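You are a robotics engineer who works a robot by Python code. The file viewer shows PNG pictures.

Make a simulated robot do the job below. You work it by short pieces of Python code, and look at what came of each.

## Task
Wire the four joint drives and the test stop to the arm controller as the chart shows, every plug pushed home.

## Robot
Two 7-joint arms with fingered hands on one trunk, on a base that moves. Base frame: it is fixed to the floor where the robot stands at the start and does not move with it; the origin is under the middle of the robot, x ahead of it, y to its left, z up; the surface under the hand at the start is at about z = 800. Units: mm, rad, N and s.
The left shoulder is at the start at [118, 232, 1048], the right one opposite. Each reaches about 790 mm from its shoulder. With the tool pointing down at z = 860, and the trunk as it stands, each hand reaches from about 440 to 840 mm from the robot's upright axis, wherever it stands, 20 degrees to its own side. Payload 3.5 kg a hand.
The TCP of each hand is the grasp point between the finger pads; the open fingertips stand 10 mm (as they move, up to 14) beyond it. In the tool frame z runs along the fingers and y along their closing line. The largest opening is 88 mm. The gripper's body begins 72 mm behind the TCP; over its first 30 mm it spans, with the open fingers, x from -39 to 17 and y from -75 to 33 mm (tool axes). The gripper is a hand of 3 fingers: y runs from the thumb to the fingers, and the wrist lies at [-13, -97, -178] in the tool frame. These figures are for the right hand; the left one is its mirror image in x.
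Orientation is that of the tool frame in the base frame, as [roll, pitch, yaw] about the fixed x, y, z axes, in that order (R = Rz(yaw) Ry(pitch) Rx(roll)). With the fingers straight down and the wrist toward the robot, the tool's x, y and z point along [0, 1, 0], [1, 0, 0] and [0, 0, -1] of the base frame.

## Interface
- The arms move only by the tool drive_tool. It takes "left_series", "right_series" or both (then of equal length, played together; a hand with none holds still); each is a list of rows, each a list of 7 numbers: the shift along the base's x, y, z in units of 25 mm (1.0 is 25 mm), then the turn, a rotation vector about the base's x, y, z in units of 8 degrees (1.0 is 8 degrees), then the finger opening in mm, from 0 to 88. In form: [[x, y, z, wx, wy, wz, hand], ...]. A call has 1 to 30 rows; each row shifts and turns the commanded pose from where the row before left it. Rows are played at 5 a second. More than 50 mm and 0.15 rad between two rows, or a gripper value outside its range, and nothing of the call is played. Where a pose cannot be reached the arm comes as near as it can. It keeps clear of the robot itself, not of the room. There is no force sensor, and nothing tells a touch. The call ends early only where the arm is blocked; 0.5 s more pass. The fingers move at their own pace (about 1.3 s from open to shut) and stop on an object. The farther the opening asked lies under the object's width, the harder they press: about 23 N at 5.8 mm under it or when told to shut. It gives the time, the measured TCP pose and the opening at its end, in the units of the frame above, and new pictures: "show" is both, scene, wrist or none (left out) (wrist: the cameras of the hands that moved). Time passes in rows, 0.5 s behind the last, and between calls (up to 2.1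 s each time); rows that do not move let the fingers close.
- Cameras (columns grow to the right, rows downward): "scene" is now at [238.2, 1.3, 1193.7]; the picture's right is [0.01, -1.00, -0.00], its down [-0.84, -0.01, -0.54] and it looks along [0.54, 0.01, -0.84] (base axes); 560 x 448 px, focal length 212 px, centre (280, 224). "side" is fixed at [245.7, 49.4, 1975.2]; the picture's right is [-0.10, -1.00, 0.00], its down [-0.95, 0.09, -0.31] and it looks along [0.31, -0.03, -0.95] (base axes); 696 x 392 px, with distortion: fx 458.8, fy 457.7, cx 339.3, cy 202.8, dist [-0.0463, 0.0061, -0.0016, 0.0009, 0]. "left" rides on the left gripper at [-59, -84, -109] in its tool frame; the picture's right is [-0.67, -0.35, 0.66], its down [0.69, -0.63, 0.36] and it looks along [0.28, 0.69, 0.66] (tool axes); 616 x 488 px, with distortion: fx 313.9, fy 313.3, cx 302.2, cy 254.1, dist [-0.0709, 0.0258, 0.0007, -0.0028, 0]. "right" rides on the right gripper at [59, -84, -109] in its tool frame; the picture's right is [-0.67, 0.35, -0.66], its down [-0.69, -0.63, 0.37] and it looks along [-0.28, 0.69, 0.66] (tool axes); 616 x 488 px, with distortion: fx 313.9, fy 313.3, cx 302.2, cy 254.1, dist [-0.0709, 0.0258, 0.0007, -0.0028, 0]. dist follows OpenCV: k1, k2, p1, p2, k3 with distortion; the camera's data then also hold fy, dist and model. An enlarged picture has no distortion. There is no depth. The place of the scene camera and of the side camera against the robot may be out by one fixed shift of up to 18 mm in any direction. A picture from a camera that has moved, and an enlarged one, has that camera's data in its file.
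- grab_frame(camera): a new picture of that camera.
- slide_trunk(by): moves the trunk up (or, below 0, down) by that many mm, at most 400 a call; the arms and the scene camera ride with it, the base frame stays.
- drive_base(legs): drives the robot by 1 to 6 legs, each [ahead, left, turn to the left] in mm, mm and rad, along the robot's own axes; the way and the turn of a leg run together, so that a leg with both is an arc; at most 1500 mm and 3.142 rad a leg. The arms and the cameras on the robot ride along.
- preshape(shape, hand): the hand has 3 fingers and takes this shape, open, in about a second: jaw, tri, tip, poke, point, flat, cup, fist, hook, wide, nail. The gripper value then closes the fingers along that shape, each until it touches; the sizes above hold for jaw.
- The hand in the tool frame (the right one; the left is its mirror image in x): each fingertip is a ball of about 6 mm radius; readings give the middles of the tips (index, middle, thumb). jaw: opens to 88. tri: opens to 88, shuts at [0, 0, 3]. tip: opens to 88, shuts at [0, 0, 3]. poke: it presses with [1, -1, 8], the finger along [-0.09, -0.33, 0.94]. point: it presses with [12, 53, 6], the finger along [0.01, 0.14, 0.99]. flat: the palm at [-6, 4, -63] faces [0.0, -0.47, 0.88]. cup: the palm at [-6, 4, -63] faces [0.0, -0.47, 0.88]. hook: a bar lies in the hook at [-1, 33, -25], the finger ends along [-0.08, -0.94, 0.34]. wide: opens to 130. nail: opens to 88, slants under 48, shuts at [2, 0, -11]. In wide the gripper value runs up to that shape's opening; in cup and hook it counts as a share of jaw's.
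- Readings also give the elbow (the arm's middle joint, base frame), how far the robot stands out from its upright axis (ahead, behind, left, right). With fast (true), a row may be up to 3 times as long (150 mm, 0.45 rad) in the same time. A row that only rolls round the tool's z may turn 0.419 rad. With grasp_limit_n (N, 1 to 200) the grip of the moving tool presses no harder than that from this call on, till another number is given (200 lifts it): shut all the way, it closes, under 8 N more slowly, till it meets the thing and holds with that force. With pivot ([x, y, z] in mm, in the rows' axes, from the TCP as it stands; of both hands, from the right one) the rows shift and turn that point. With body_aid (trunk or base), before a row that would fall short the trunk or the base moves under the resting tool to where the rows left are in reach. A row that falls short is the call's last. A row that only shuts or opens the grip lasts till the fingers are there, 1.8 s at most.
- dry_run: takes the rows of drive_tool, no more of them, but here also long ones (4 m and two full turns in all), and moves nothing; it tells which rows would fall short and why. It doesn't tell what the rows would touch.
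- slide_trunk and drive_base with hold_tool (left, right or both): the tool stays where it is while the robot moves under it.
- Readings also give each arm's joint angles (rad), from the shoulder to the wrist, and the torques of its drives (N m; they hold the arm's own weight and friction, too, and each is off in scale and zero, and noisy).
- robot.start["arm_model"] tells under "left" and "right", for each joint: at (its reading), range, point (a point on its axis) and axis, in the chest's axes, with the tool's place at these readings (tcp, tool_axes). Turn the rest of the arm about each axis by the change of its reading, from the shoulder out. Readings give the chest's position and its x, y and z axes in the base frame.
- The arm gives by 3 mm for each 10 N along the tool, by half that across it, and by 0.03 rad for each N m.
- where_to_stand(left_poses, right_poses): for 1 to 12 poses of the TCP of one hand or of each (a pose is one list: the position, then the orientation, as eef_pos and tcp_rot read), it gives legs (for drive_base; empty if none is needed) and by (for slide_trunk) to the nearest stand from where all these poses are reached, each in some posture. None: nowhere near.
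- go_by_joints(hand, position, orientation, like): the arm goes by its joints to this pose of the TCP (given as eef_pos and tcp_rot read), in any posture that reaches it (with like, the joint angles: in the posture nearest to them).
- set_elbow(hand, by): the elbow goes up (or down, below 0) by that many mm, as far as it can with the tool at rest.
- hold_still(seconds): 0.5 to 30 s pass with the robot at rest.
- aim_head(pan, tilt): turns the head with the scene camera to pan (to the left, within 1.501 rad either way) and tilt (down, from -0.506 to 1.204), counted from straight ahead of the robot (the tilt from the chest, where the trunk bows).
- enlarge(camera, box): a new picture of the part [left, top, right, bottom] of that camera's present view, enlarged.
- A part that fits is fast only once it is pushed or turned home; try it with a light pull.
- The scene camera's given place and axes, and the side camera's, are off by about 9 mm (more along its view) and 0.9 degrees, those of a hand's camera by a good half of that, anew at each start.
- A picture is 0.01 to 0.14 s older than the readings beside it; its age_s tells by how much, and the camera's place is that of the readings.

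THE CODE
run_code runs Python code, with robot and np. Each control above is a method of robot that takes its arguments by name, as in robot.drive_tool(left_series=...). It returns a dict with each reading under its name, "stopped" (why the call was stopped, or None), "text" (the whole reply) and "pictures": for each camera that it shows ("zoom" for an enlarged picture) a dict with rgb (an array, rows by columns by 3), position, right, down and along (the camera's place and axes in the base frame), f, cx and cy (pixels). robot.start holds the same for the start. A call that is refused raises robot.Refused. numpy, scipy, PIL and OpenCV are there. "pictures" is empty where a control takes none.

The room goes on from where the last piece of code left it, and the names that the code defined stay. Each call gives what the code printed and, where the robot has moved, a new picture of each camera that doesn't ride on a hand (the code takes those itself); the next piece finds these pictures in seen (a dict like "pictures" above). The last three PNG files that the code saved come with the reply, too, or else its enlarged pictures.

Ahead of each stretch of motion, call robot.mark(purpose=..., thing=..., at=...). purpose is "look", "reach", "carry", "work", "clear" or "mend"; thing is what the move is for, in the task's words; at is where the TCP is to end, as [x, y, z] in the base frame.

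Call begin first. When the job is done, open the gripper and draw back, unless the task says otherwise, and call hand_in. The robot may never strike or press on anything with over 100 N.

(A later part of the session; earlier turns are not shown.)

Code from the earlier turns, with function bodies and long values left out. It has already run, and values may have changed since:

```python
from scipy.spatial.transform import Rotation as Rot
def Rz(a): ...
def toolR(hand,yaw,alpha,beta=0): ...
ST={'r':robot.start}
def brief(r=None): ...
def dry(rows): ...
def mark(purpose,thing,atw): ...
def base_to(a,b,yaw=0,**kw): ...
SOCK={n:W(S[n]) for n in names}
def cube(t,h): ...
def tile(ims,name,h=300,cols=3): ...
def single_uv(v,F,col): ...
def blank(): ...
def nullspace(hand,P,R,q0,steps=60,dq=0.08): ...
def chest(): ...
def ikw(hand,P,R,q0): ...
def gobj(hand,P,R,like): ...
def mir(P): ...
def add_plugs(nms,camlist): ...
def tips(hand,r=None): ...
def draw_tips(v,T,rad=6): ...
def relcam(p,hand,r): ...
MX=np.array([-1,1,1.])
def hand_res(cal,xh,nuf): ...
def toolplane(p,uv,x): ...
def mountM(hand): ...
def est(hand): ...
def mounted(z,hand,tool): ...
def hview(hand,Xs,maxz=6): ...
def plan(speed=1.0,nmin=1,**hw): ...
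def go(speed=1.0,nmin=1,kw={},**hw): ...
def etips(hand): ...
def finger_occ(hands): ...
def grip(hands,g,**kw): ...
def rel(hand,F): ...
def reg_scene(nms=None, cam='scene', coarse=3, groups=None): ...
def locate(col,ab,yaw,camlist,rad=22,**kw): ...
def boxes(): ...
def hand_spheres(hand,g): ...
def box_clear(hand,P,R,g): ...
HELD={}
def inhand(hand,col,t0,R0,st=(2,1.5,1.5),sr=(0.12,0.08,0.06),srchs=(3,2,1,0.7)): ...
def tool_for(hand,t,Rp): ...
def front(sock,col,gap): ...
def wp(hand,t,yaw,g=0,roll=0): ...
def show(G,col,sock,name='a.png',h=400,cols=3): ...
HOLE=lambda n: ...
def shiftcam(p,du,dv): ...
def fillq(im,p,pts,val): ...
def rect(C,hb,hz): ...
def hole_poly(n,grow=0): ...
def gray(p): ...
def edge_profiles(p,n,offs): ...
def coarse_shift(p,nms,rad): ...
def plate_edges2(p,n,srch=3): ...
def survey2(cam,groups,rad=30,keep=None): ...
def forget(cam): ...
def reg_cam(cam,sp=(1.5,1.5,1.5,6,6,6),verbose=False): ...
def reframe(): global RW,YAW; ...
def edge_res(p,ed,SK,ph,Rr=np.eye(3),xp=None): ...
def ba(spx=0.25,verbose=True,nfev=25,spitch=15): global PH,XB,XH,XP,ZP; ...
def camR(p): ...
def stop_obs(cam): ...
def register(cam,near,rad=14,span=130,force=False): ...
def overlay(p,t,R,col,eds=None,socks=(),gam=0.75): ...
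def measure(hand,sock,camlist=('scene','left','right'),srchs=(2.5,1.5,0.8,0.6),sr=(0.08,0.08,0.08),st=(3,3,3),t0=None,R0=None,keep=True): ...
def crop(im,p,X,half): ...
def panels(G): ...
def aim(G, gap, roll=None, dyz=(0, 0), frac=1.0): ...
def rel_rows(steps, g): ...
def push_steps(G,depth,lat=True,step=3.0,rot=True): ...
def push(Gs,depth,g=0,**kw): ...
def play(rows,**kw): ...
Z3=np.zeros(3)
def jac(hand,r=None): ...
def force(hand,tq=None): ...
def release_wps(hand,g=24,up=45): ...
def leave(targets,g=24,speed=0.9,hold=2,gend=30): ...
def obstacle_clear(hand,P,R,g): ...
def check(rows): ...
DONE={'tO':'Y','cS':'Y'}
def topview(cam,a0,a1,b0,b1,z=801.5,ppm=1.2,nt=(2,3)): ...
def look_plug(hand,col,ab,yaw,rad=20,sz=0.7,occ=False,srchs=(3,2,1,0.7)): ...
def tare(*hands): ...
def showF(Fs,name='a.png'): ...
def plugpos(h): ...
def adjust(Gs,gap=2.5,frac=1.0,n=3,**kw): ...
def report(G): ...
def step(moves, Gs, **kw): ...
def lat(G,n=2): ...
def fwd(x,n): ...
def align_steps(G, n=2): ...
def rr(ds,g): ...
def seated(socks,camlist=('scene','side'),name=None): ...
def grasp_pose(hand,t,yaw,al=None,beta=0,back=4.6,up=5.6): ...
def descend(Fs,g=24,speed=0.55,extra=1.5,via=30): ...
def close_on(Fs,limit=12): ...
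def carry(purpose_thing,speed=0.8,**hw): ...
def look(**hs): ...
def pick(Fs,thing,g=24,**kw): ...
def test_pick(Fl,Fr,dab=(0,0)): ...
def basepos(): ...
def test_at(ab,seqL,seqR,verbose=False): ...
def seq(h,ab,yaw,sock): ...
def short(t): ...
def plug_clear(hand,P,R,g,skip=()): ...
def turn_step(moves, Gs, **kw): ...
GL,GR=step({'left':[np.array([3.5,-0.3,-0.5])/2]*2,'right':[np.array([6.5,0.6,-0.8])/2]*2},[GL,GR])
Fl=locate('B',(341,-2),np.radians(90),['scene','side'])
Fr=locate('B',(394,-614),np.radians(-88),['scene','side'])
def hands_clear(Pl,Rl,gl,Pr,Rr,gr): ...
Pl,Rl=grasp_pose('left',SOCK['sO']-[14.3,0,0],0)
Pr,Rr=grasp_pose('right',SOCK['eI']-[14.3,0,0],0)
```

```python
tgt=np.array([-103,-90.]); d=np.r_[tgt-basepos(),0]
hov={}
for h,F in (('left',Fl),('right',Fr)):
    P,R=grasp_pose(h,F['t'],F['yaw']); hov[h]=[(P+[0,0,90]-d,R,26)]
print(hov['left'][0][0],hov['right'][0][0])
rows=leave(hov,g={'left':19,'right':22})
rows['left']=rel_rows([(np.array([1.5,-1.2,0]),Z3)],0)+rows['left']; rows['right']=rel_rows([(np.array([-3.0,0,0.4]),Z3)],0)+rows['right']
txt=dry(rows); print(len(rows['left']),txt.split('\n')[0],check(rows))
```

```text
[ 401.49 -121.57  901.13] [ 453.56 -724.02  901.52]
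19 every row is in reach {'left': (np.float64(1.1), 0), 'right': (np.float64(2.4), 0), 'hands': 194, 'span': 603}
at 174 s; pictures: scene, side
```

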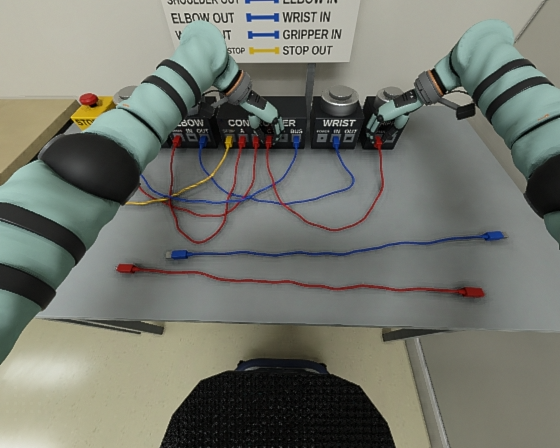

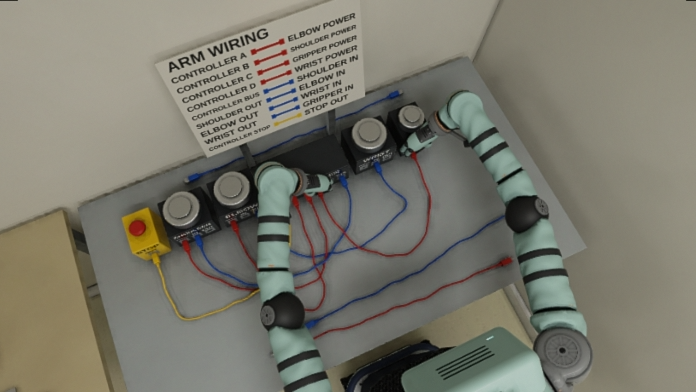

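```python
tgt=np.array([-105,-150.]); d=np.r_[tgt-basepos(),0]
hov={}
for h,F in (('left',Fl),('right',Fr)):
    P,R=grasp_pose(h,F['t'],F['yaw']); hov[h]=[(P+[0,0,90]-d,R,26)]
rows=leave(hov,g={'left':19,'right':22})
rows['left']=rel_rows([(np.array([1.5,-1.2,0]),Z3)],0)+rows['left']; rows['right']=rel_rows([(np.array([-3.0,0,0.4]),Z3)],0)+rows['right']
txt=dry(rows); print(len(rows['left']),txt.split('\n')[0],check(rows)); assert 'short' not in txt
mark('clear','red cable CONTROLLER C - GRIPPER POWER',hov['left'][0][0]); play(rows); brief()
mark('reach','blue cable for SHOULDER OUT - ELBOW IN',hov['left'][0][0]+d); base_to(*tgt); brief()
seated(['cB','cC','gP'],('scene','side'),'b.png')
Fl=look_plug('left','B',Fl['t'],Fl['yaw']); Fr=look_plug('right','B',Fr['t'],Fr['yaw']); showF([Fl,Fr])
```

```text
19 every row is in reach {'left': (np.float64(1.1), 0), 'right': (np.float64(2.4), 0), 'hands': 194, 'span': 603}
read-cmd {'left': [-20.5, -208.7, -0.2], 'right': [-32.3, -203.5, -2.4]}
left [405.27 -65.19 901.4 ] g 26.4 q [ 1.75  1.1  -1.19  2.41  1.89 -2.21  2.48] elb [ 314.11  207.26 1087.5 ]
right [ 453.94 -663.53  899.  ] g 25.4 q [ 0.69  2.1  -0.63  1.97  1.8  -0.73  0.58] elb [  84.29 -708.11 1169.3 ]
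base [ -46.91 -202.6 ] 0.03 t 179.4 stopped None
left [346.88 -12.98 900.9 ] g 26.5 q [ 1.75  1.1  -1.19  2.4   1.89 -2.21  2.47] elb [ 257.34  255.78 1082.7 ]
right [ 395.37 -612.52  898.2 ] g 25.4 q [ 0.69  2.1  -0.63  1.97  1.79 -0.73  0.58] elb [  22.95 -654.3  1165.9 ]
base [-105.58 -149.03] 0.08 t 181.1 stopped None
cB gap 0.81 +- 0.19 [-0.57 -0.  ] [-1.61  0.07  1.62] [5, 5] 0.43
cC gap 0.54 +- 0.18 [0.04 0.13] [ 0.73 -0.25 -0.44] [7, 5] 0.48
gP gap 0.51 +- 0.16 [ 0.46 -0.05] [ 2.31 -0.57 -0.89] [6, 5] 0.36
left B [344.42  -5.05 806.23] 94.7 [5] 0.28 sd [0.19 0.27 0.53] hand off [ 0.96 -3.97 88.6 ]
right B [ 398.75 -615.25  806.36] -84.9 [6] 0.29 sd [0.25 0.19 0.5 ] hand off [-4.5  -2.33 86.43]
at 181 s; pictures: scene, side, b.png, a.png
```

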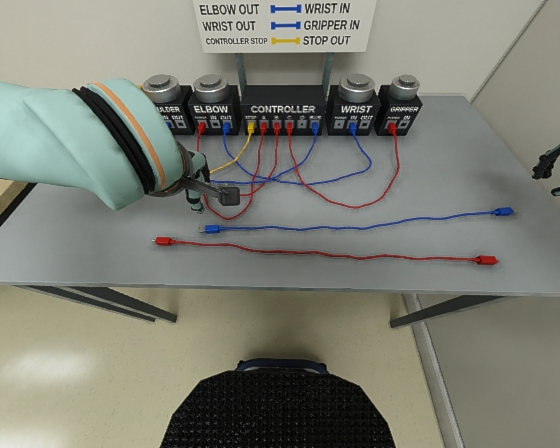

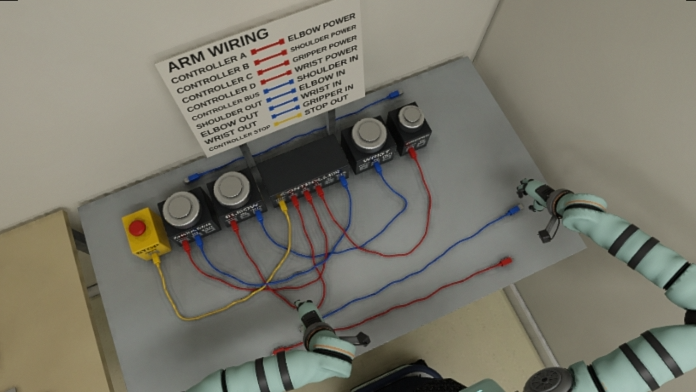

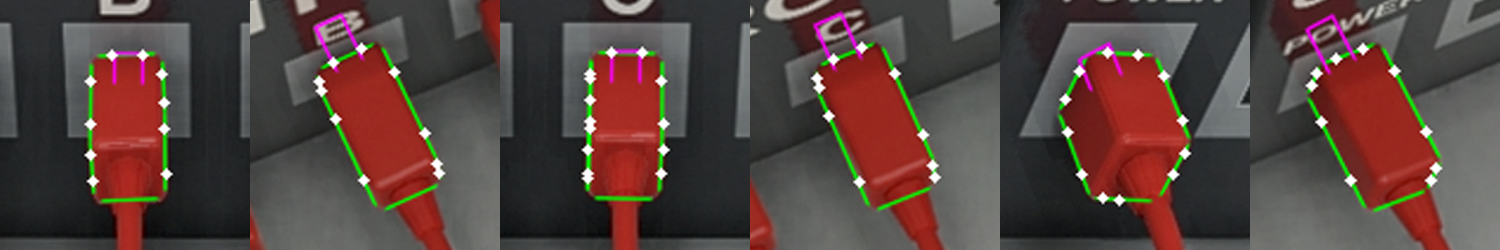

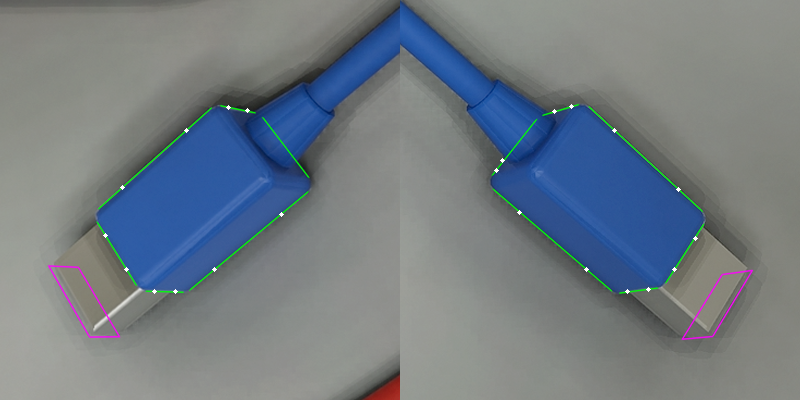

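```python
Fl['kw']=dict(up=5.4,back=4.8); Fr['kw']=dict(up=5.0,back=4.6)
F2=pick({'left':Fl,'right':Fr},'blue cable for SHOULDER OUT - ELBOW IN',g=25); brief()
```

```text
every row is in reach {'left': (np.float64(272.9), 1), 'right': (np.float64(242.9), 4), 'hands': 408, 'span': 603}
read-cmd {'left': [-78.8, -157.5, -0.4], 'right': [-91.2, -151.9, -2.5]}
left B [345.05  -4.65 806.45] 95.4 [5] 0.2 sd [0.27 0.32 0.4 ] hand off [-0.64 -0.81  1.96]
right B [ 398.78 -614.66  806.15] -84.5 [4] 0.21 sd [0.46 0.27 0.55] hand off [-0.55  0.12  1.99]
read-cmd {'left': [-79.5, -156.9, -1.6], 'right': [-90.6, -152.5, -1.4]}
left in hand [3.5  0.31 3.98] roll,pitch,yaw [ 1.39 -1.17 -2.85] [5] 0.33 sd [0.35 0.38 0.49] [1.68 1.06 0.85]
   g 14.1 force [ 0.31  0.29 -1.12] tips on plug [[-7.4, -9.6, 0.2], [5.7, -11.6, 2.7], [-4.2, 10.7, 2.3]]
right in hand [-3.84 -1.29  5.84] roll,pitch,yaw [ 0.39  2.7  -9.5 ] [4] 0.23 sd [0.52 0.28 0.57] [2.2  1.75 1.74]
   g 14.3 force [-1.28  0.27  1.52] tips on plug [[-10.9, 11.5, 2.1], [3.9, 10.2, 3.9], [-3.6, -13.0, 3.1]]
left [346.84  -9.28 810.5 ] g 14.1 q [ 1.49  1.03 -1.27  2.4   1.53 -2.17  2.46] elb [ 254.29  262.47 1014.1 ]
right [ 401.09 -611.15  812.6 ] g 14.3 q [ 0.59  1.9  -0.67  1.95  1.42 -0.65  0.74] elb [  43.51 -675.29 1112.6 ]
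base [-105.42 -149.19] 0.08 t 185.1 stopped None
at 185 s; pictures: scene, side, a.png
```

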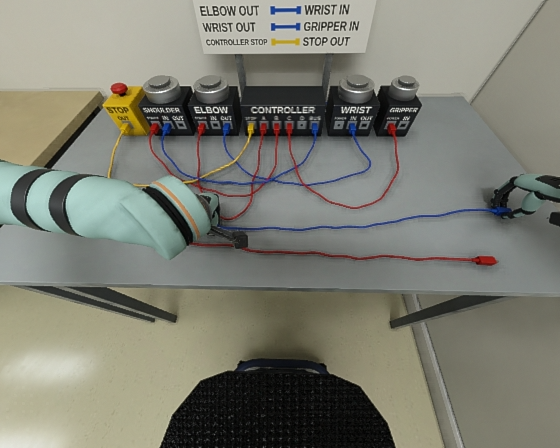

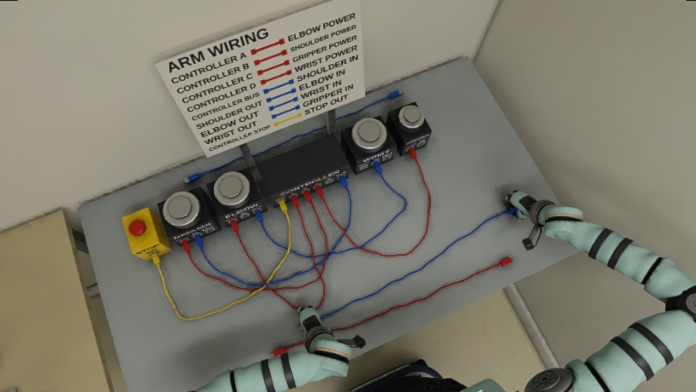

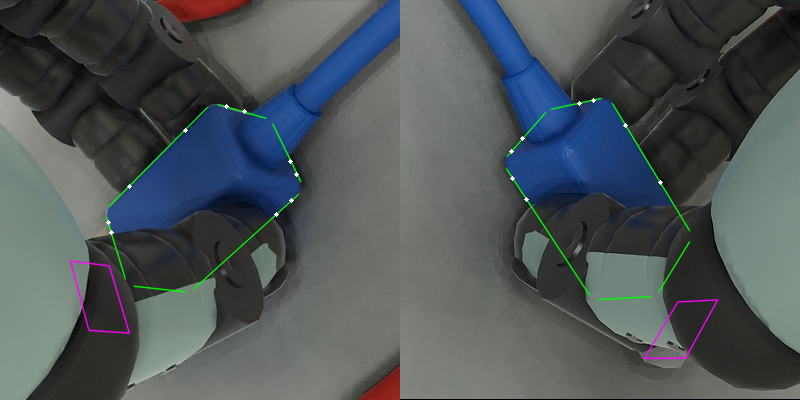

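```python
tl=front('sO','B',6); tr_=front('eI','B',6)
mark('carry','blue cable SHOULDER OUT - ELBOW IN',wp('left',tl,0)[0])
P,R=est('left'); Lw=[(P+[2,-3,16],R,0),(P+[25,-6,60],R,0),(P+[55,-5,115],Rz(np.radians(-10))@R,0)]
P,R=est('right'); Rw=[(P+[0,3,16],R,0),(P+[8,14,60],R,0),(P+[25,35,113],Rz(np.radians(6))@R,0)]
rows=plan(0.7,left=Lw,right=Rw); txt=dry(rows); print(txt.split('\n')[0]); assert 'short' not in txt
play(rows); brief()
Gs=[inhand(h,'B',HELD[h]['t'],HELD[h]['R'],st=(2,2,2),sr=(0.05,0.06,0.12)) for h in ('left','right')]
for G in Gs: G['col']='B'
showF(Gs)
for h in HELD: print(((np.array(ST['r'][h+'_fingertips'])-HELD[h]['t'])@HELD[h]['R']).round(1).tolist())
```

```text
every row is in reach
read-cmd {'left': [-79.4, -154.8, 0.2], 'right': [-90.3, -151.1, -0.3]}
left [400.58 -12.05 927.  ] g 14.1 q [ 1.63  1.11 -1.    2.22  1.77 -2.05  1.98] elb [ 250.22  268.34 1065.8 ]
right [ 426.61 -573.97  926.8 ] g 10.0 q [ 0.81  1.88 -0.49  1.91  1.85 -1.04  0.56] elb [  51.97 -671.03 1123.4 ]
base [-105.42 -149.19] 0.08 t 186.8 stopped None
left in hand [3.5  0.07 3.68] roll,pitch,yaw [ 1.77 -4.47 -2.96] [5] 0.29 sd [0.48 0.38 0.59] [1.74 1.27 0.97]
right in hand [-3.91 -2.13  5.74] roll,pitch,yaw [-0.8   1.75 -7.45] [4] 0.19 sd [0.7  0.28 0.74] [2.17 2.27 2.19]
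[[-7.3, -9.8, 0.4], [5.9, -11.8, 2.2], [-4.1, 10.4, 2.1]]
[[-10.6, 10.2, 1.5], [3.4, 9.3, 2.8], [-4.2, -12.1, 2.8]]
at 187 s; pictures: scene, side, a.png
```

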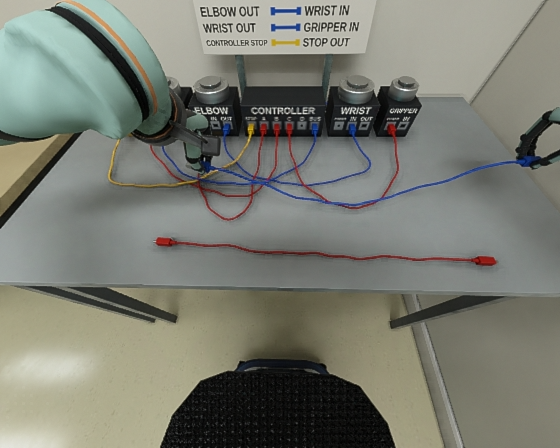

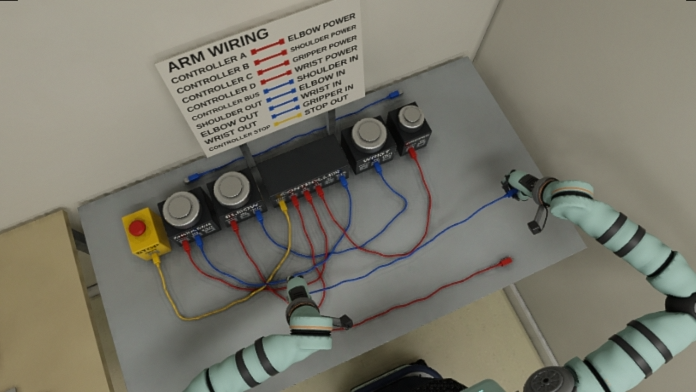

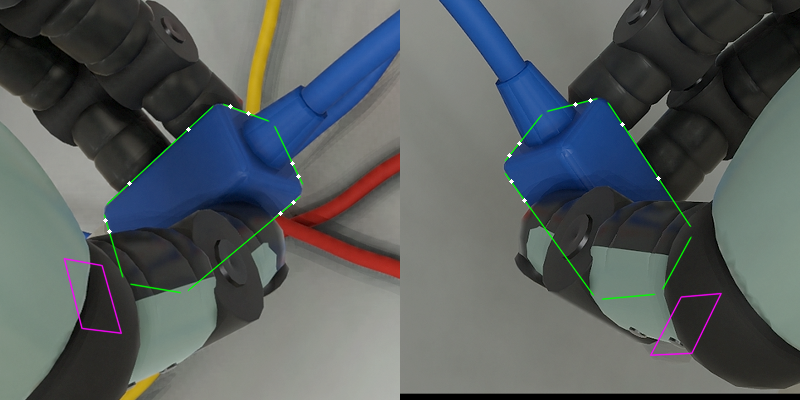

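```python
base_to(-20,35); brief()
pl,pr=plugpos('left'),plugpos('right'); print(pl,pr)
Lw=[wp('left',np.array([500,172,975]),55), wp('left',np.array([560,160,935]),18), wp('left',tl+[-32,4,34],4), wp('left',tl+[-10,0,3],0), wp('left',tl,0)]
Rw=[wp('right',np.array([505,-190,975]),-58), wp('right',np.array([560,-20,935]),-22), wp('right',tr_+[-32,-8,34],-5), wp('right',tr_+[-10,-1,3],0), wp('right',tr_,0)]
rows=plan(speed=0.8,left=Lw,right=Rw); print(len(rows['left']),dry(rows).split('\n')[0],check(rows))
print(plug_clear('left',*wp('left',SOCK['sO']-[14.3,0,0],0)[:2],13),plug_clear('right',*wp('right',SOCK['eI']-[14.3,0,0],0)[:2],10))
```

```text
left [488.12 170.1  927.2 ] g 12.9 q [ 1.63  1.11 -1.    2.22  1.77 -2.06  1.98] elb [ 337.48  449.95 1066.7 ]
right [ 513.62 -391.86  925.9 ] g 10.6 q [ 0.81  1.88 -0.49  1.91  1.85 -1.04  0.56] elb [ 138.72 -486.51 1120.3 ]
base [-22.62  32.94] 0.03 t 189.4 stopped None
[489.61 174.26 923.89] [ 511.8  -396.25  920.84]
17 every row is in reach {'left': (np.float64(8.4), 16), 'right': (np.float64(18.1), 16), 'hands': 16, 'span': 548}
{'sI': 2.8} {'eP': 2.0, 'eO': 6.1}
at 190 s; pictures: scene, side
```

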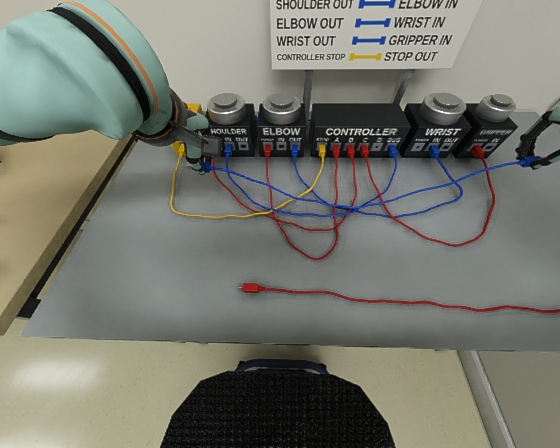

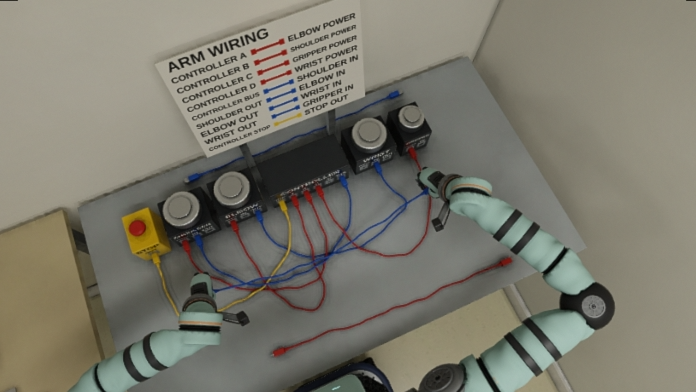

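```python
def clear2(hand,P,R,g):
    H=hand_spheres(hand,g); m=MX if hand=='left' else np.ones(3)
    H=np.r_[H,[[*(np.array([-13,-55,-122])*m),40]]]
    X=H[:,:3]@R.T+P; out={}
    for n in('sI','eI','wI'):
        c=np.array([714,SOCK[n][1]]); dr=np.maximum(0,np.linalg.norm(X[:,:2]-c,axis=1)-45); dz=np.maximum(0,X[:,2]-925); d=np.hypot(dr,dz)-H[:,3]
        if d.min()<30: out['cyl'+n]=(round(d.min(),1),H[d.argmin()].round().tolist())
    d=np.hypot(np.maximum(0,661-X[:,0]),np.maximum(0,X[:,2]-890))-H[:,3]; out['face']=(round(d.min(),1),H[d.argmin()].round().tolist())
    return out
for s in('sI','eO'): print(s,clear2('left',np.array([644.6,SOCK[s][1]+1.5,840.8]),toolR('left',0,np.radians(5.3)),10))
print('sO',clear2('left',*wp('left',SOCK['sO']-[12.3,0,0],0)[:2],11))
print('eI',clear2('right',*wp('right',SOCK['eI']-[12.3,0,0],0)[:2],11))
```

```text
sI {'cylsI': (np.float64(-3.6), [27.0, 20.0, -82.0, 12.0]), 'face': (np.float64(-0.6), [12.0, 29.0, -46.0, 9.0])}
eO {'cyleI': (np.float64(1.2), [27.0, -10.0, -90.0, 12.0]), 'face': (np.float64(-0.6), [12.0, 29.0, -46.0, 9.0])}
sO {'cylsI': (np.float64(-4.8), [27.0, -10.0, -90.0, 12.0]), 'face': (np.float64(-4.8), [12.0, 29.0, -46.0, 9.0])}
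eI {'cyleI': (np.float64(2.0), [-27.0, -10.0, -90.0, 12.0]), 'face': (np.float64(3.3), [-9.0, 12.0, 3.0, 6.0])}
at 190 s; pictures: none, as the robot has not moved
```

```python
Rsave=HELD['left']['R'].copy()
HELD['left']['R']=Rsave@Rot.from_rotvec([0,np.radians(3.5),0]).as_matrix()
Lw=[wp('left',np.array([500,172,975]),55), wp('left',np.array([560,160,935]),18), wp('left',tl+[-32,3,34],4), wp('left',tl+[-10,0,3],0), wp('left',tl,0)]
print(clear2('left',*wp('left',SOCK['sO']-[12.3,0,0],0)[:2],11))
HELD['left']['R']=Rsave
carry('blue cable SHOULDER OUT - ELBOW IN',left=Lw,right=Rw)
GL,GR=look(left='sO',right='eI'); brief()
```

```text
{'cylsI': (np.float64(0.3), [27.0, -10.0, -90.0, 12.0]), 'face': (np.float64(-1.7), [12.0, 29.0, -46.0, 9.0])}
17 every row is in reach {'left': (np.float64(13.6), 16), 'right': (np.float64(18.1), 16), 'hands': 18, 'span': 548}
read-cmd {'left': [8.8, 29.1, 0.6], 'right': [-1.4, 34.1, -0.3]}
left q [ 1.33  0.65 -0.56  1.2   2.   -1.67 -0.45]
right q [ 1.51  0.42 -0.69  0.98  1.97 -1.6  -0.58]
left sO tip-socket [-5.94  2.17 -0.13] +- [0.37 0.3  0.42] rpy [ 0.75 -1.73  0.58] +- [1.34 0.66 0.52] n [4, 4, 3] rms 0.22
   in hand [ 3.17 -0.01  4.22] [ 2.81 -2.86 -2.28] tool [625.48 138.96 837.9 ] vs read [-0.02 -0.06 -1.11] [('scene', ['sP', 'sI', 'sO', 'eP', 'eI']), ('left', ['sI']), ('right', ['eI'])]
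   F [0. 0. 0.] g 13.4 tips on plug [[-8.4, -10.0, 1.9], [5.6, -10.6, 1.7], [-5.3, 10.9, 1.4]]
right eI tip-socket [-3.83  1.7   1.6 ] +- [0.12 0.24 0.34] rpy [ 0.52 -2.99 -0.14] +- [0.88 0.72 0.48] n [5, 4, 4] rms 0.24
   in hand [-3.29 -3.15  4.55] [-0.5  -1.39 -7.66] tool [626.9   45.22 839.21] vs read [ 1.26  0.48 -1.14] [('scene', ['sP', 'sI', 'sO', 'eP', 'eI', 'eO', 'cS']), ('left', ['sI']), ('right', ['eI', 'eO'])]
   F [0. 0. 0.] g 10.3 tips on plug [[-10.6, 11.1, 2.1], [3.5, 11.3, 1.7], [-3.1, -10.6, 1.7]]
left [625.62 138.13 839.3 ] g 13.4 q [ 1.33  0.65 -0.56  1.2   2.   -1.67 -0.45] elb [363.74 368.   943.6 ]
right [625.77  44.05 841.4 ] g 10.3 q [ 1.51  0.42 -0.69  0.98  1.97 -1.6  -0.58] elb [ 387.7  -215.55  970.3 ]
base [-22.68  32.75] 0.03 t 193.6 stopped None
at 194 s; pictures: scene, side, a.png
```

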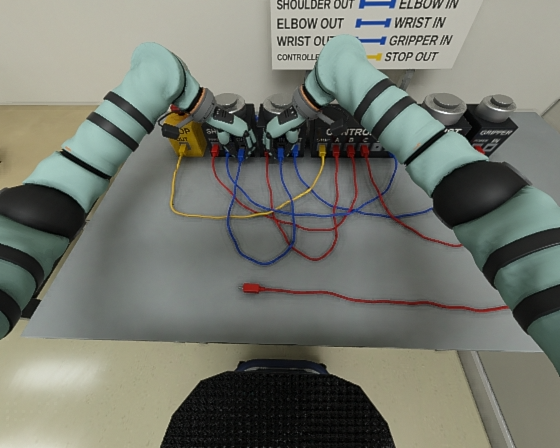

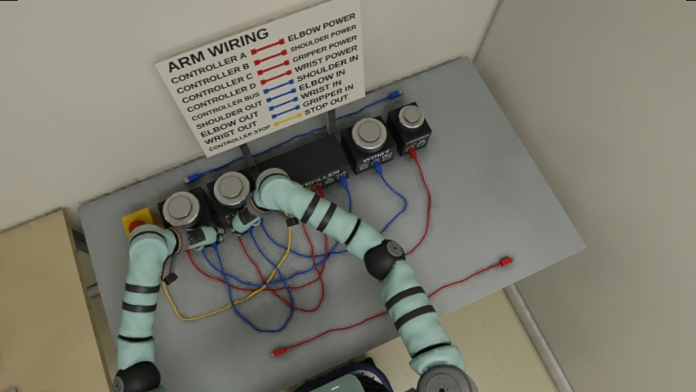

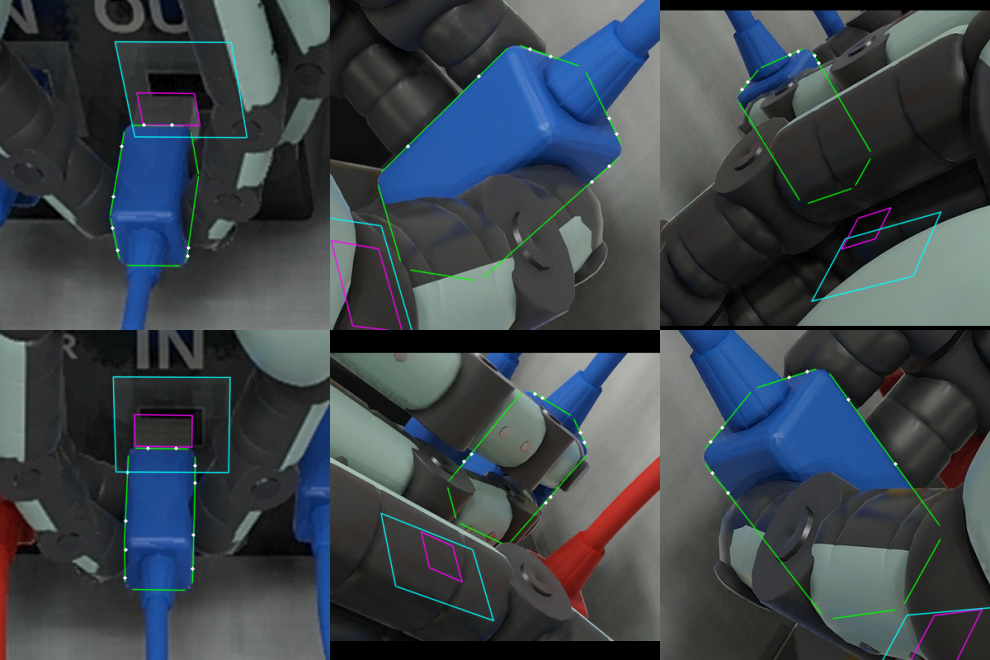

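```python
GL,GR=adjust([GL,GR],gap=2.6,frac={'left':0.5,'right':0.6})
```

```text
read-cmd {'left': [9.2, 28.5, -0.6], 'right': [-1.9, 32.4, -0.8]}
left sO tip-socket [-2.33 -0.85 -1.32] +- [0.13 0.3  0.3 ] rpy [ 0.6  -0.21  0.05] +- [1.33 0.61 0.53] n [4, 4, 3] rms 0.24
   in hand [ 2.93 -0.29  3.84] [ 2.72 -2.04 -2.56] tool [629.41 135.91 837.1 ] vs read [ 0.09 -0.48 -1.32] [('scene', ['sP', 'sI', 'sO', 'eP', 'eI']), ('left', ['sI']), ('right', ['eI'])]
   asked [ 3.39 -2.    0.58] tool miss [ 0.54 -1.05 -1.39] F [-0.61  0.14  0.01] g 13.4 tips on plug [[-8.1, -10.3, 1.4], [5.9, -10.9, 1.4], [-5.1, 10.5, 1.0]]
right eI tip-socket [-3.95 -1.64 -0.7 ] +- [0.1  0.2  0.32] rpy [ 0.45 -1.51  0.16] +- [0.77 0.7  0.38] n [7, 3, 4] rms 0.19
   in hand [-3.37 -3.05  4.64] [-0.57 -1.32 -7.46] tool [626.78  41.61 837.76] vs read [ 0.26  0.31 -1.43] [('scene', ['sP', 'sI', 'sO', 'eP', 'eI', 'eO', 'cS']), ('left', ['sI']), ('right', ['eI', 'eO'])]
   asked [ 1.33 -1.73 -0.67] tool miss [-1.45 -1.88 -0.78] F [-1.11 -0.99  2.39] g 10.3 tips on plug [[-10.6, 11.0, 2.2], [3.5, 11.2, 1.8], [-3.2, -10.7, 1.8]]
at 195 s; pictures: scene, side, a.png
```

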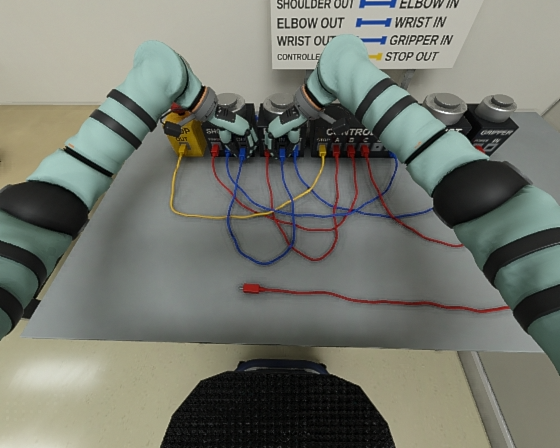

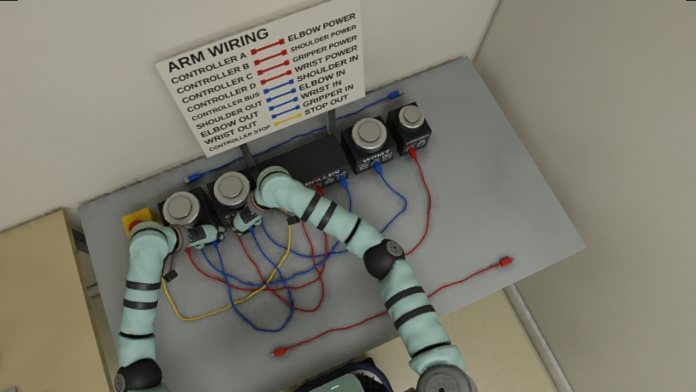

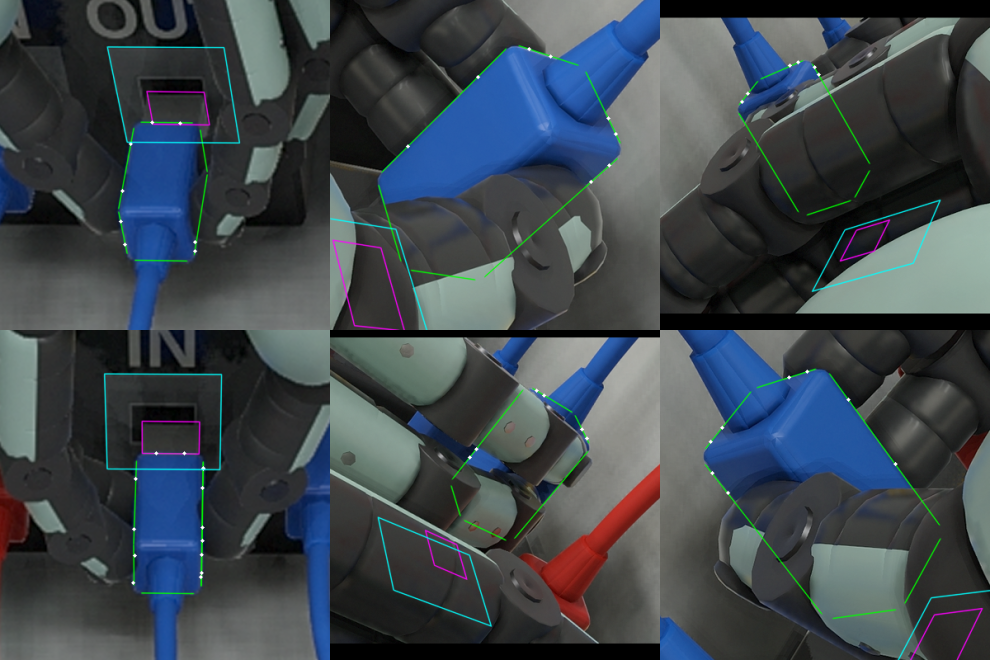

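```python
mark('work','blue plugs into SHOULDER OUT and ELBOW IN',est('left')[0]+[14,0,0])
GL,GR=step({'left':[np.array([0.8,0.75,1.15])/2]*2,'right':[np.array([2.2,1.4,0.6])/2]*2},[GL,GR])
```

```text
read-cmd {'left': [7.9, 27.1, 0.0], 'right': [-3.0, 30.5, -0.9]}
left sO tip-socket [-1.62 -1.4   0.93] +- [0.13 0.3  0.3 ] rpy [ 0.7  -0.68 -0.46] +- [1.32 0.62 0.53] n [5, 5, 0] rms 0.23
   in hand [ 3.05 -0.05  4.  ] [ 2.86 -2.48 -3.02] tool [629.97 135.83 839.27] vs read [ 1.15  0.13 -0.89] [('scene', ['sP', 'sI', 'sO', 'eP', 'eI']), ('left', ['sI', 'sO']), ('right', ['eP', 'eI'])]
   F [-0.53  0.53  0.63] g 13.7 tips on plug [[-8.1, -10.1, 1.6], [6.6, -11.6, 2.3], [-5.3, 10.7, 1.1]]
right eI tip-socket [-2.15 -1.44  0.64] +- [0.1  0.2  0.31] rpy [ 0.64 -1.5   0.04] +- [0.78 0.7  0.38] n [7, 3, 4] rms 0.26
   in hand [-3.32 -3.1   4.57] [-0.37 -1.36 -7.54] tool [628.63  41.94 839.05] vs read [ 1.08  1.06 -0.63] [('scene', ['sP', 'sI', 'sO', 'eP', 'eI', 'eO', 'cS']), ('left', ['sI', 'sO']), ('right', ['eP', 'eI', 'eO'])]
   F [-0.24 -0.11  1.55] g 10.3 tips on plug [[-10.6, 11.1, 2.1], [3.5, 11.2, 1.7], [-3.2, -10.6, 1.8]]
at 196 s; pictures: scene, side, a.png
```

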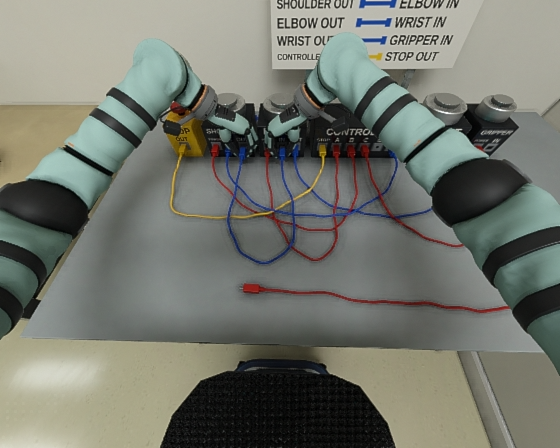

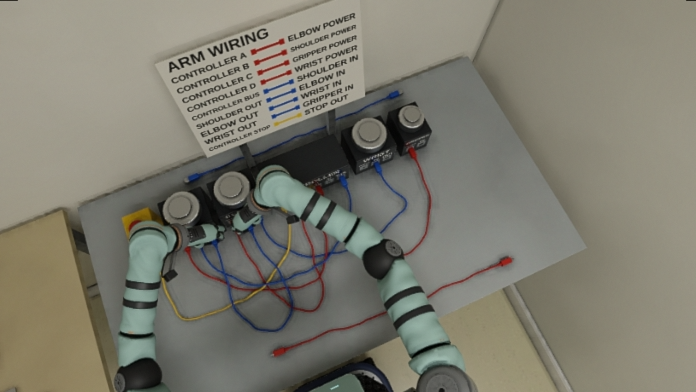

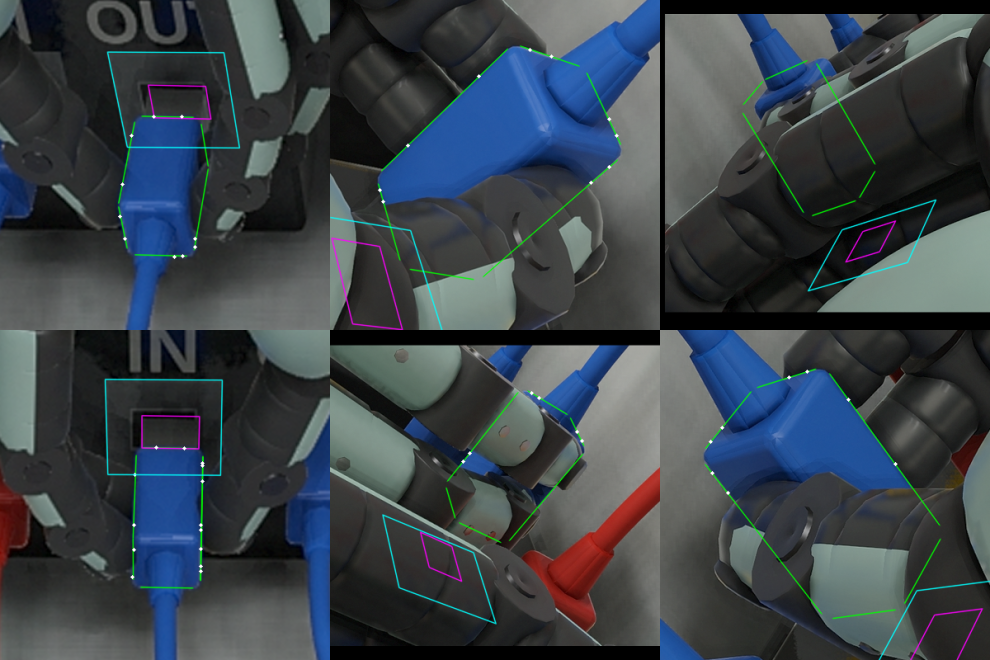

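```python
GL,GR=step({'left':[np.array([0.3,1.4,-0.8])/2]*2,'right':[np.array([0.8,1.4,-0.55])/2]*2},[GL,GR])
```

```text
read-cmd {'left': [8.0, 26.4, -0.1], 'right': [-3.3, 30.6, -0.2]}
left sO tip-socket [-2.11 -0.98 -0.16] +- [0.12 0.3  0.29] rpy [ 0.43 -0.6  -0.4 ] +- [1.3  0.61 0.53] n [5, 5, 2] rms 0.26
   in hand [ 3.04 -0.06  3.99] [ 2.6  -2.48 -2.98] tool [629.51 136.22 838.22] vs read [ 0.3  -0.26 -1.04] [('scene', ['sP', 'sI', 'sO', 'eP', 'eI']), ('left', ['sI', 'sO']), ('right', ['eI'])]
   F [-0.68  0.47  0.48] g 13.7 tips on plug [[-8.1, -10.1, 1.6], [6.6, -11.6, 2.3], [-5.3, 10.7, 1.1]]
right eI tip-socket [-0.89 -0.46  0.33] +- [0.12 0.2  0.32] rpy [ 0.66 -2.24 -0.15] +- [0.78 0.71 0.39] n [7, 3, 4] rms 0.27
   in hand [-3.67 -2.75  5.01] [-0.46 -1.95 -7.86] tool [629.54  42.59 838.78] vs read [ 1.5   0.28 -1.07] [('scene', ['sP', 'sI', 'sO', 'eP', 'eI', 'eO', 'cS']), ('left', ['sI', 'sO']), ('right', ['eI', 'eO'])]
   F [-0.01  0.35  0.84] g 10.2 tips on plug [[-11.0, 10.6, 2.6], [3.9, 9.8, 2.5], [-3.4, -11.0, 2.2]]
at 197 s; pictures: scene, side, a.png
```

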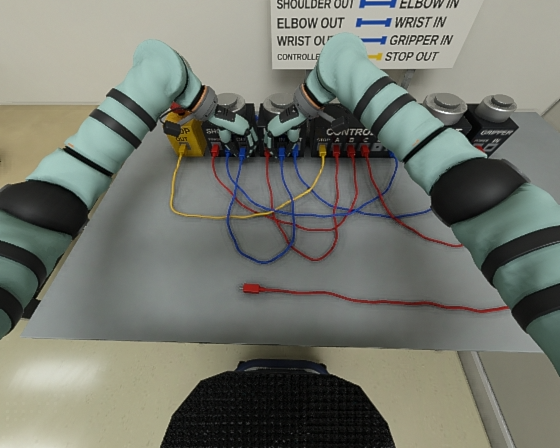

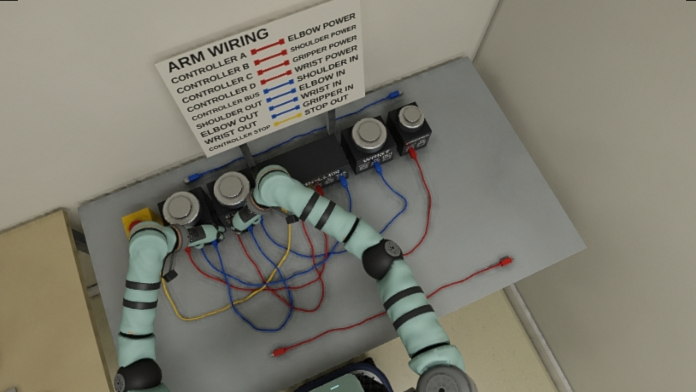

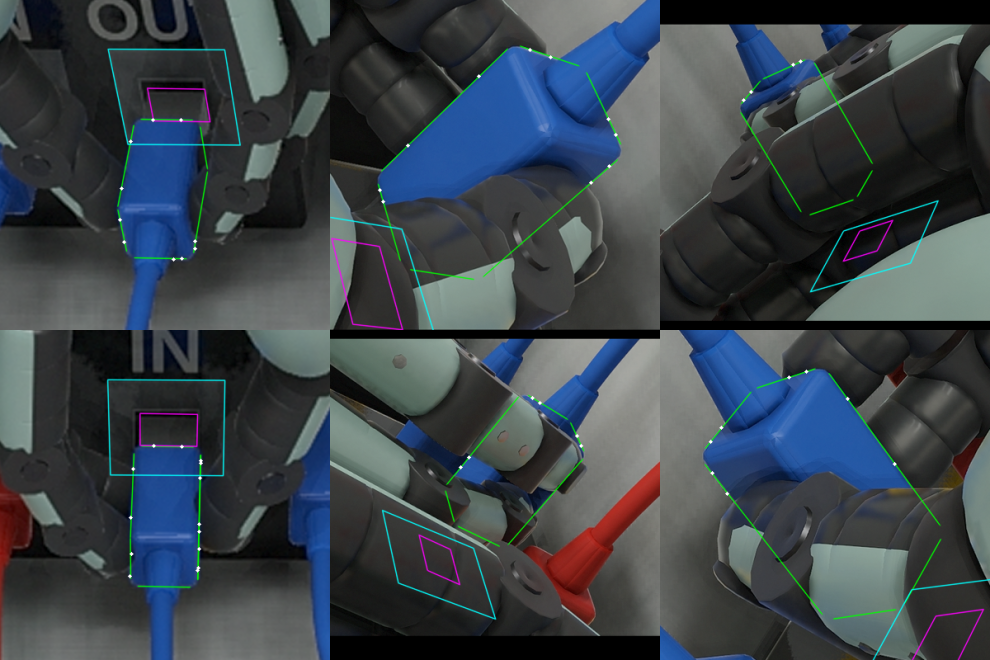

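```python
GL,GR=step({'left':[np.array([0.3,0.9,0.1]),np.array([0.4,0.3,0])]+fwd(4.6,3),'right':[np.array([0,0.4,-0.2]),np.array([0.4,0.1,0])]+fwd(3.8,3)},[GL,GR])
```

```text
read-cmd {'left': [7.1, 25.6, 0.3], 'right': [-3.7, 31.6, 0.5]}
left sO tip-socket [ 2.37  0.28 -0.02] +- [0.12 0.28 0.27] rpy [ 0.5   0.21 -0.17] +- [1.28 0.52 0.5 ] n [5, 5, 3] rms 0.22
   in hand [ 2.42 -0.16  3.91] [ 2.59 -1.57 -2.71] tool [634.61 137.3  838.71] vs read [ 1.01  0.47 -1.  ] [('scene', ['sP', 'sI', 'sO', 'eP', 'eI']), ('left', ['sI', 'sO']), ('right', ['eI'])]
   F [1.   1.04 1.16] g 13.8 tips on plug [[-7.6, -10.2, 1.4], [7.1, -11.7, 2.4], [-4.6, 10.7, 1.1]]
right eI tip-socket [1.5  0.27 0.13] +- [0.07 0.24 0.3 ] rpy [ 0.84 -0.21 -1.54] +- [0.99 0.69 0.5 ] n [5, 4, 4] rms 0.45
   in hand [-2.94 -2.76  4.46] [-0.15 -0.06 -9.21] tool [632.71  44.07 839.07] vs read [ 0.84  0.2  -1.26] [('scene', ['sP', 'sI', 'sO', 'eP', 'eI', 'eO', 'cS']), ('left', ['sI', 'sO', 'eO']), ('right', ['eI', 'eO'])]
   F [ 2.23  1.52 -0.08] g 11.3 tips on plug [[-11.3, 11.4, 0.9], [4.4, 10.0, 2.1], [-2.4, -11.0, 1.6]]
at 198 s; pictures: scene, side, a.png
```

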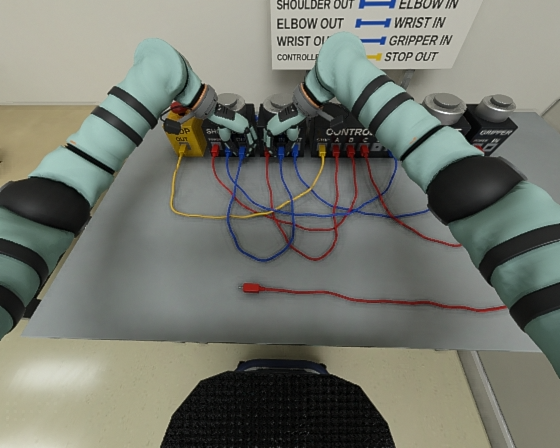

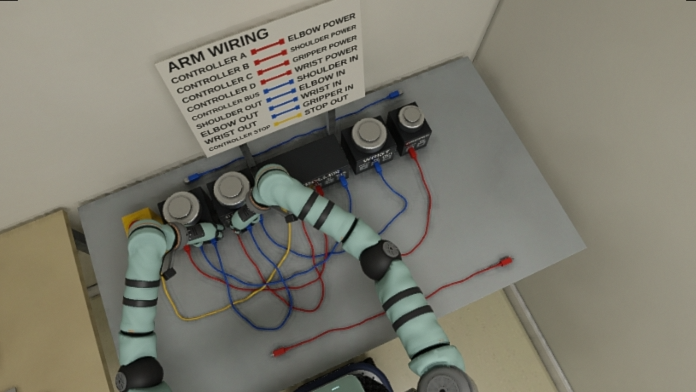

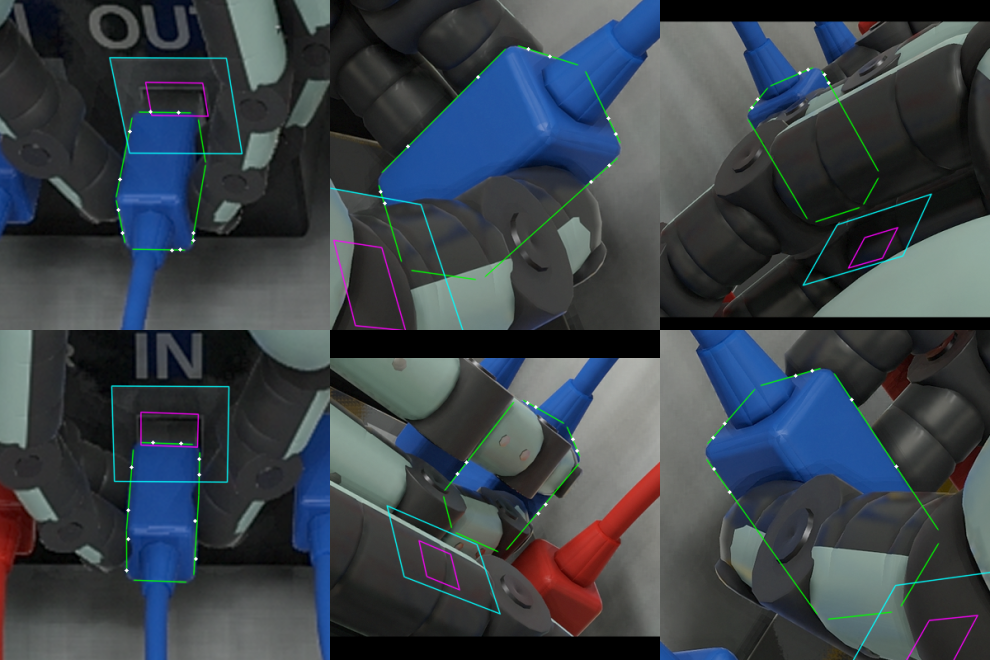

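```python
mv={'left':[np.array([16.0,1.6,-1.0])/6]*6,'right':[np.array([17.0,-2.8,-1.0])/6]*6}
txt=dry({h:rel_rows([(d,Z3) for d in v],0) for h,v in mv.items()}); print(txt.split('\n')[0]); assert 'short' not in txt
GL,GR=step(mv,[GL,GR],grasp_limit_n=200); brief()
```

```text
every row is in reach
read-cmd {'left': [3.3, 26.2, 1.8], 'right': [-7.4, 33.2, 1.3]}
left sO tip-socket [11.61 -0.11 -0.12] +- [0.12 0.29 0.29] rpy [ 0.18  0.69 -3.07] +- [1.29 0.58 0.52] n [5, 5, 0] rms 0.24
   in hand [0.   0.23 3.93] [ 2.45 -1.11 -5.48] tool [646.27 138.74 839.04] vs read [ 0.5  -0.29 -1.2 ] [('scene', ['sP', 'sI', 'sO', 'eP', 'eI']), ('left', ['sI', 'sO', 'eI']), ('right', ['sP', 'eI'])]
   F [8.9  1.86 0.34] g 10.8 tips on plug [[-5.8, -8.7, 0.8], [10.0, -10.8, 2.6], [-4.1, 11.2, 0.5]]
right eI tip-socket [10.49 -0.16 -0.04] +- [0.1  0.23 0.23] rpy [-0.24 -1.96 -0.07] +- [1.03 0.45 0.43] n [5, 4, 4] rms 0.79
   in hand [ 1.48 -1.77  4.61] [-1.09 -1.72 -8.15] tool [646.15  42.59 838.77] vs read [ 0.92 -0.06 -1.34] [('scene', ['sP', 'sI', 'sO', 'eP', 'eI', 'eO', 'cS']), ('left', ['sI', 'sO', 'eI', 'cS']), ('right', ['sP', 'eI', 'eO'])]
   F [ 9.08  0.33 -2.05] g 7.1 tips on plug [[-6.1, 9.9, 2.3], [9.7, 10.1, 2.2], [-1.7, -10.3, 2.1]]
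left [645.86 138.19 840.4 ] g 10.8 q [ 1.4   0.59 -0.55  1.    2.02 -1.7  -0.55] elb [375.7  345.52 957.3 ]
right [645.57  42.78 840.5 ] g 7.1 q [ 1.59  0.34 -0.67  0.71  2.   -1.63 -0.72] elb [ 394.52 -184.32  984.5 ]
base [-22.78  32.78] 0.03 t 199.3 stopped None
at 199 s; pictures: scene, side, a.png
```

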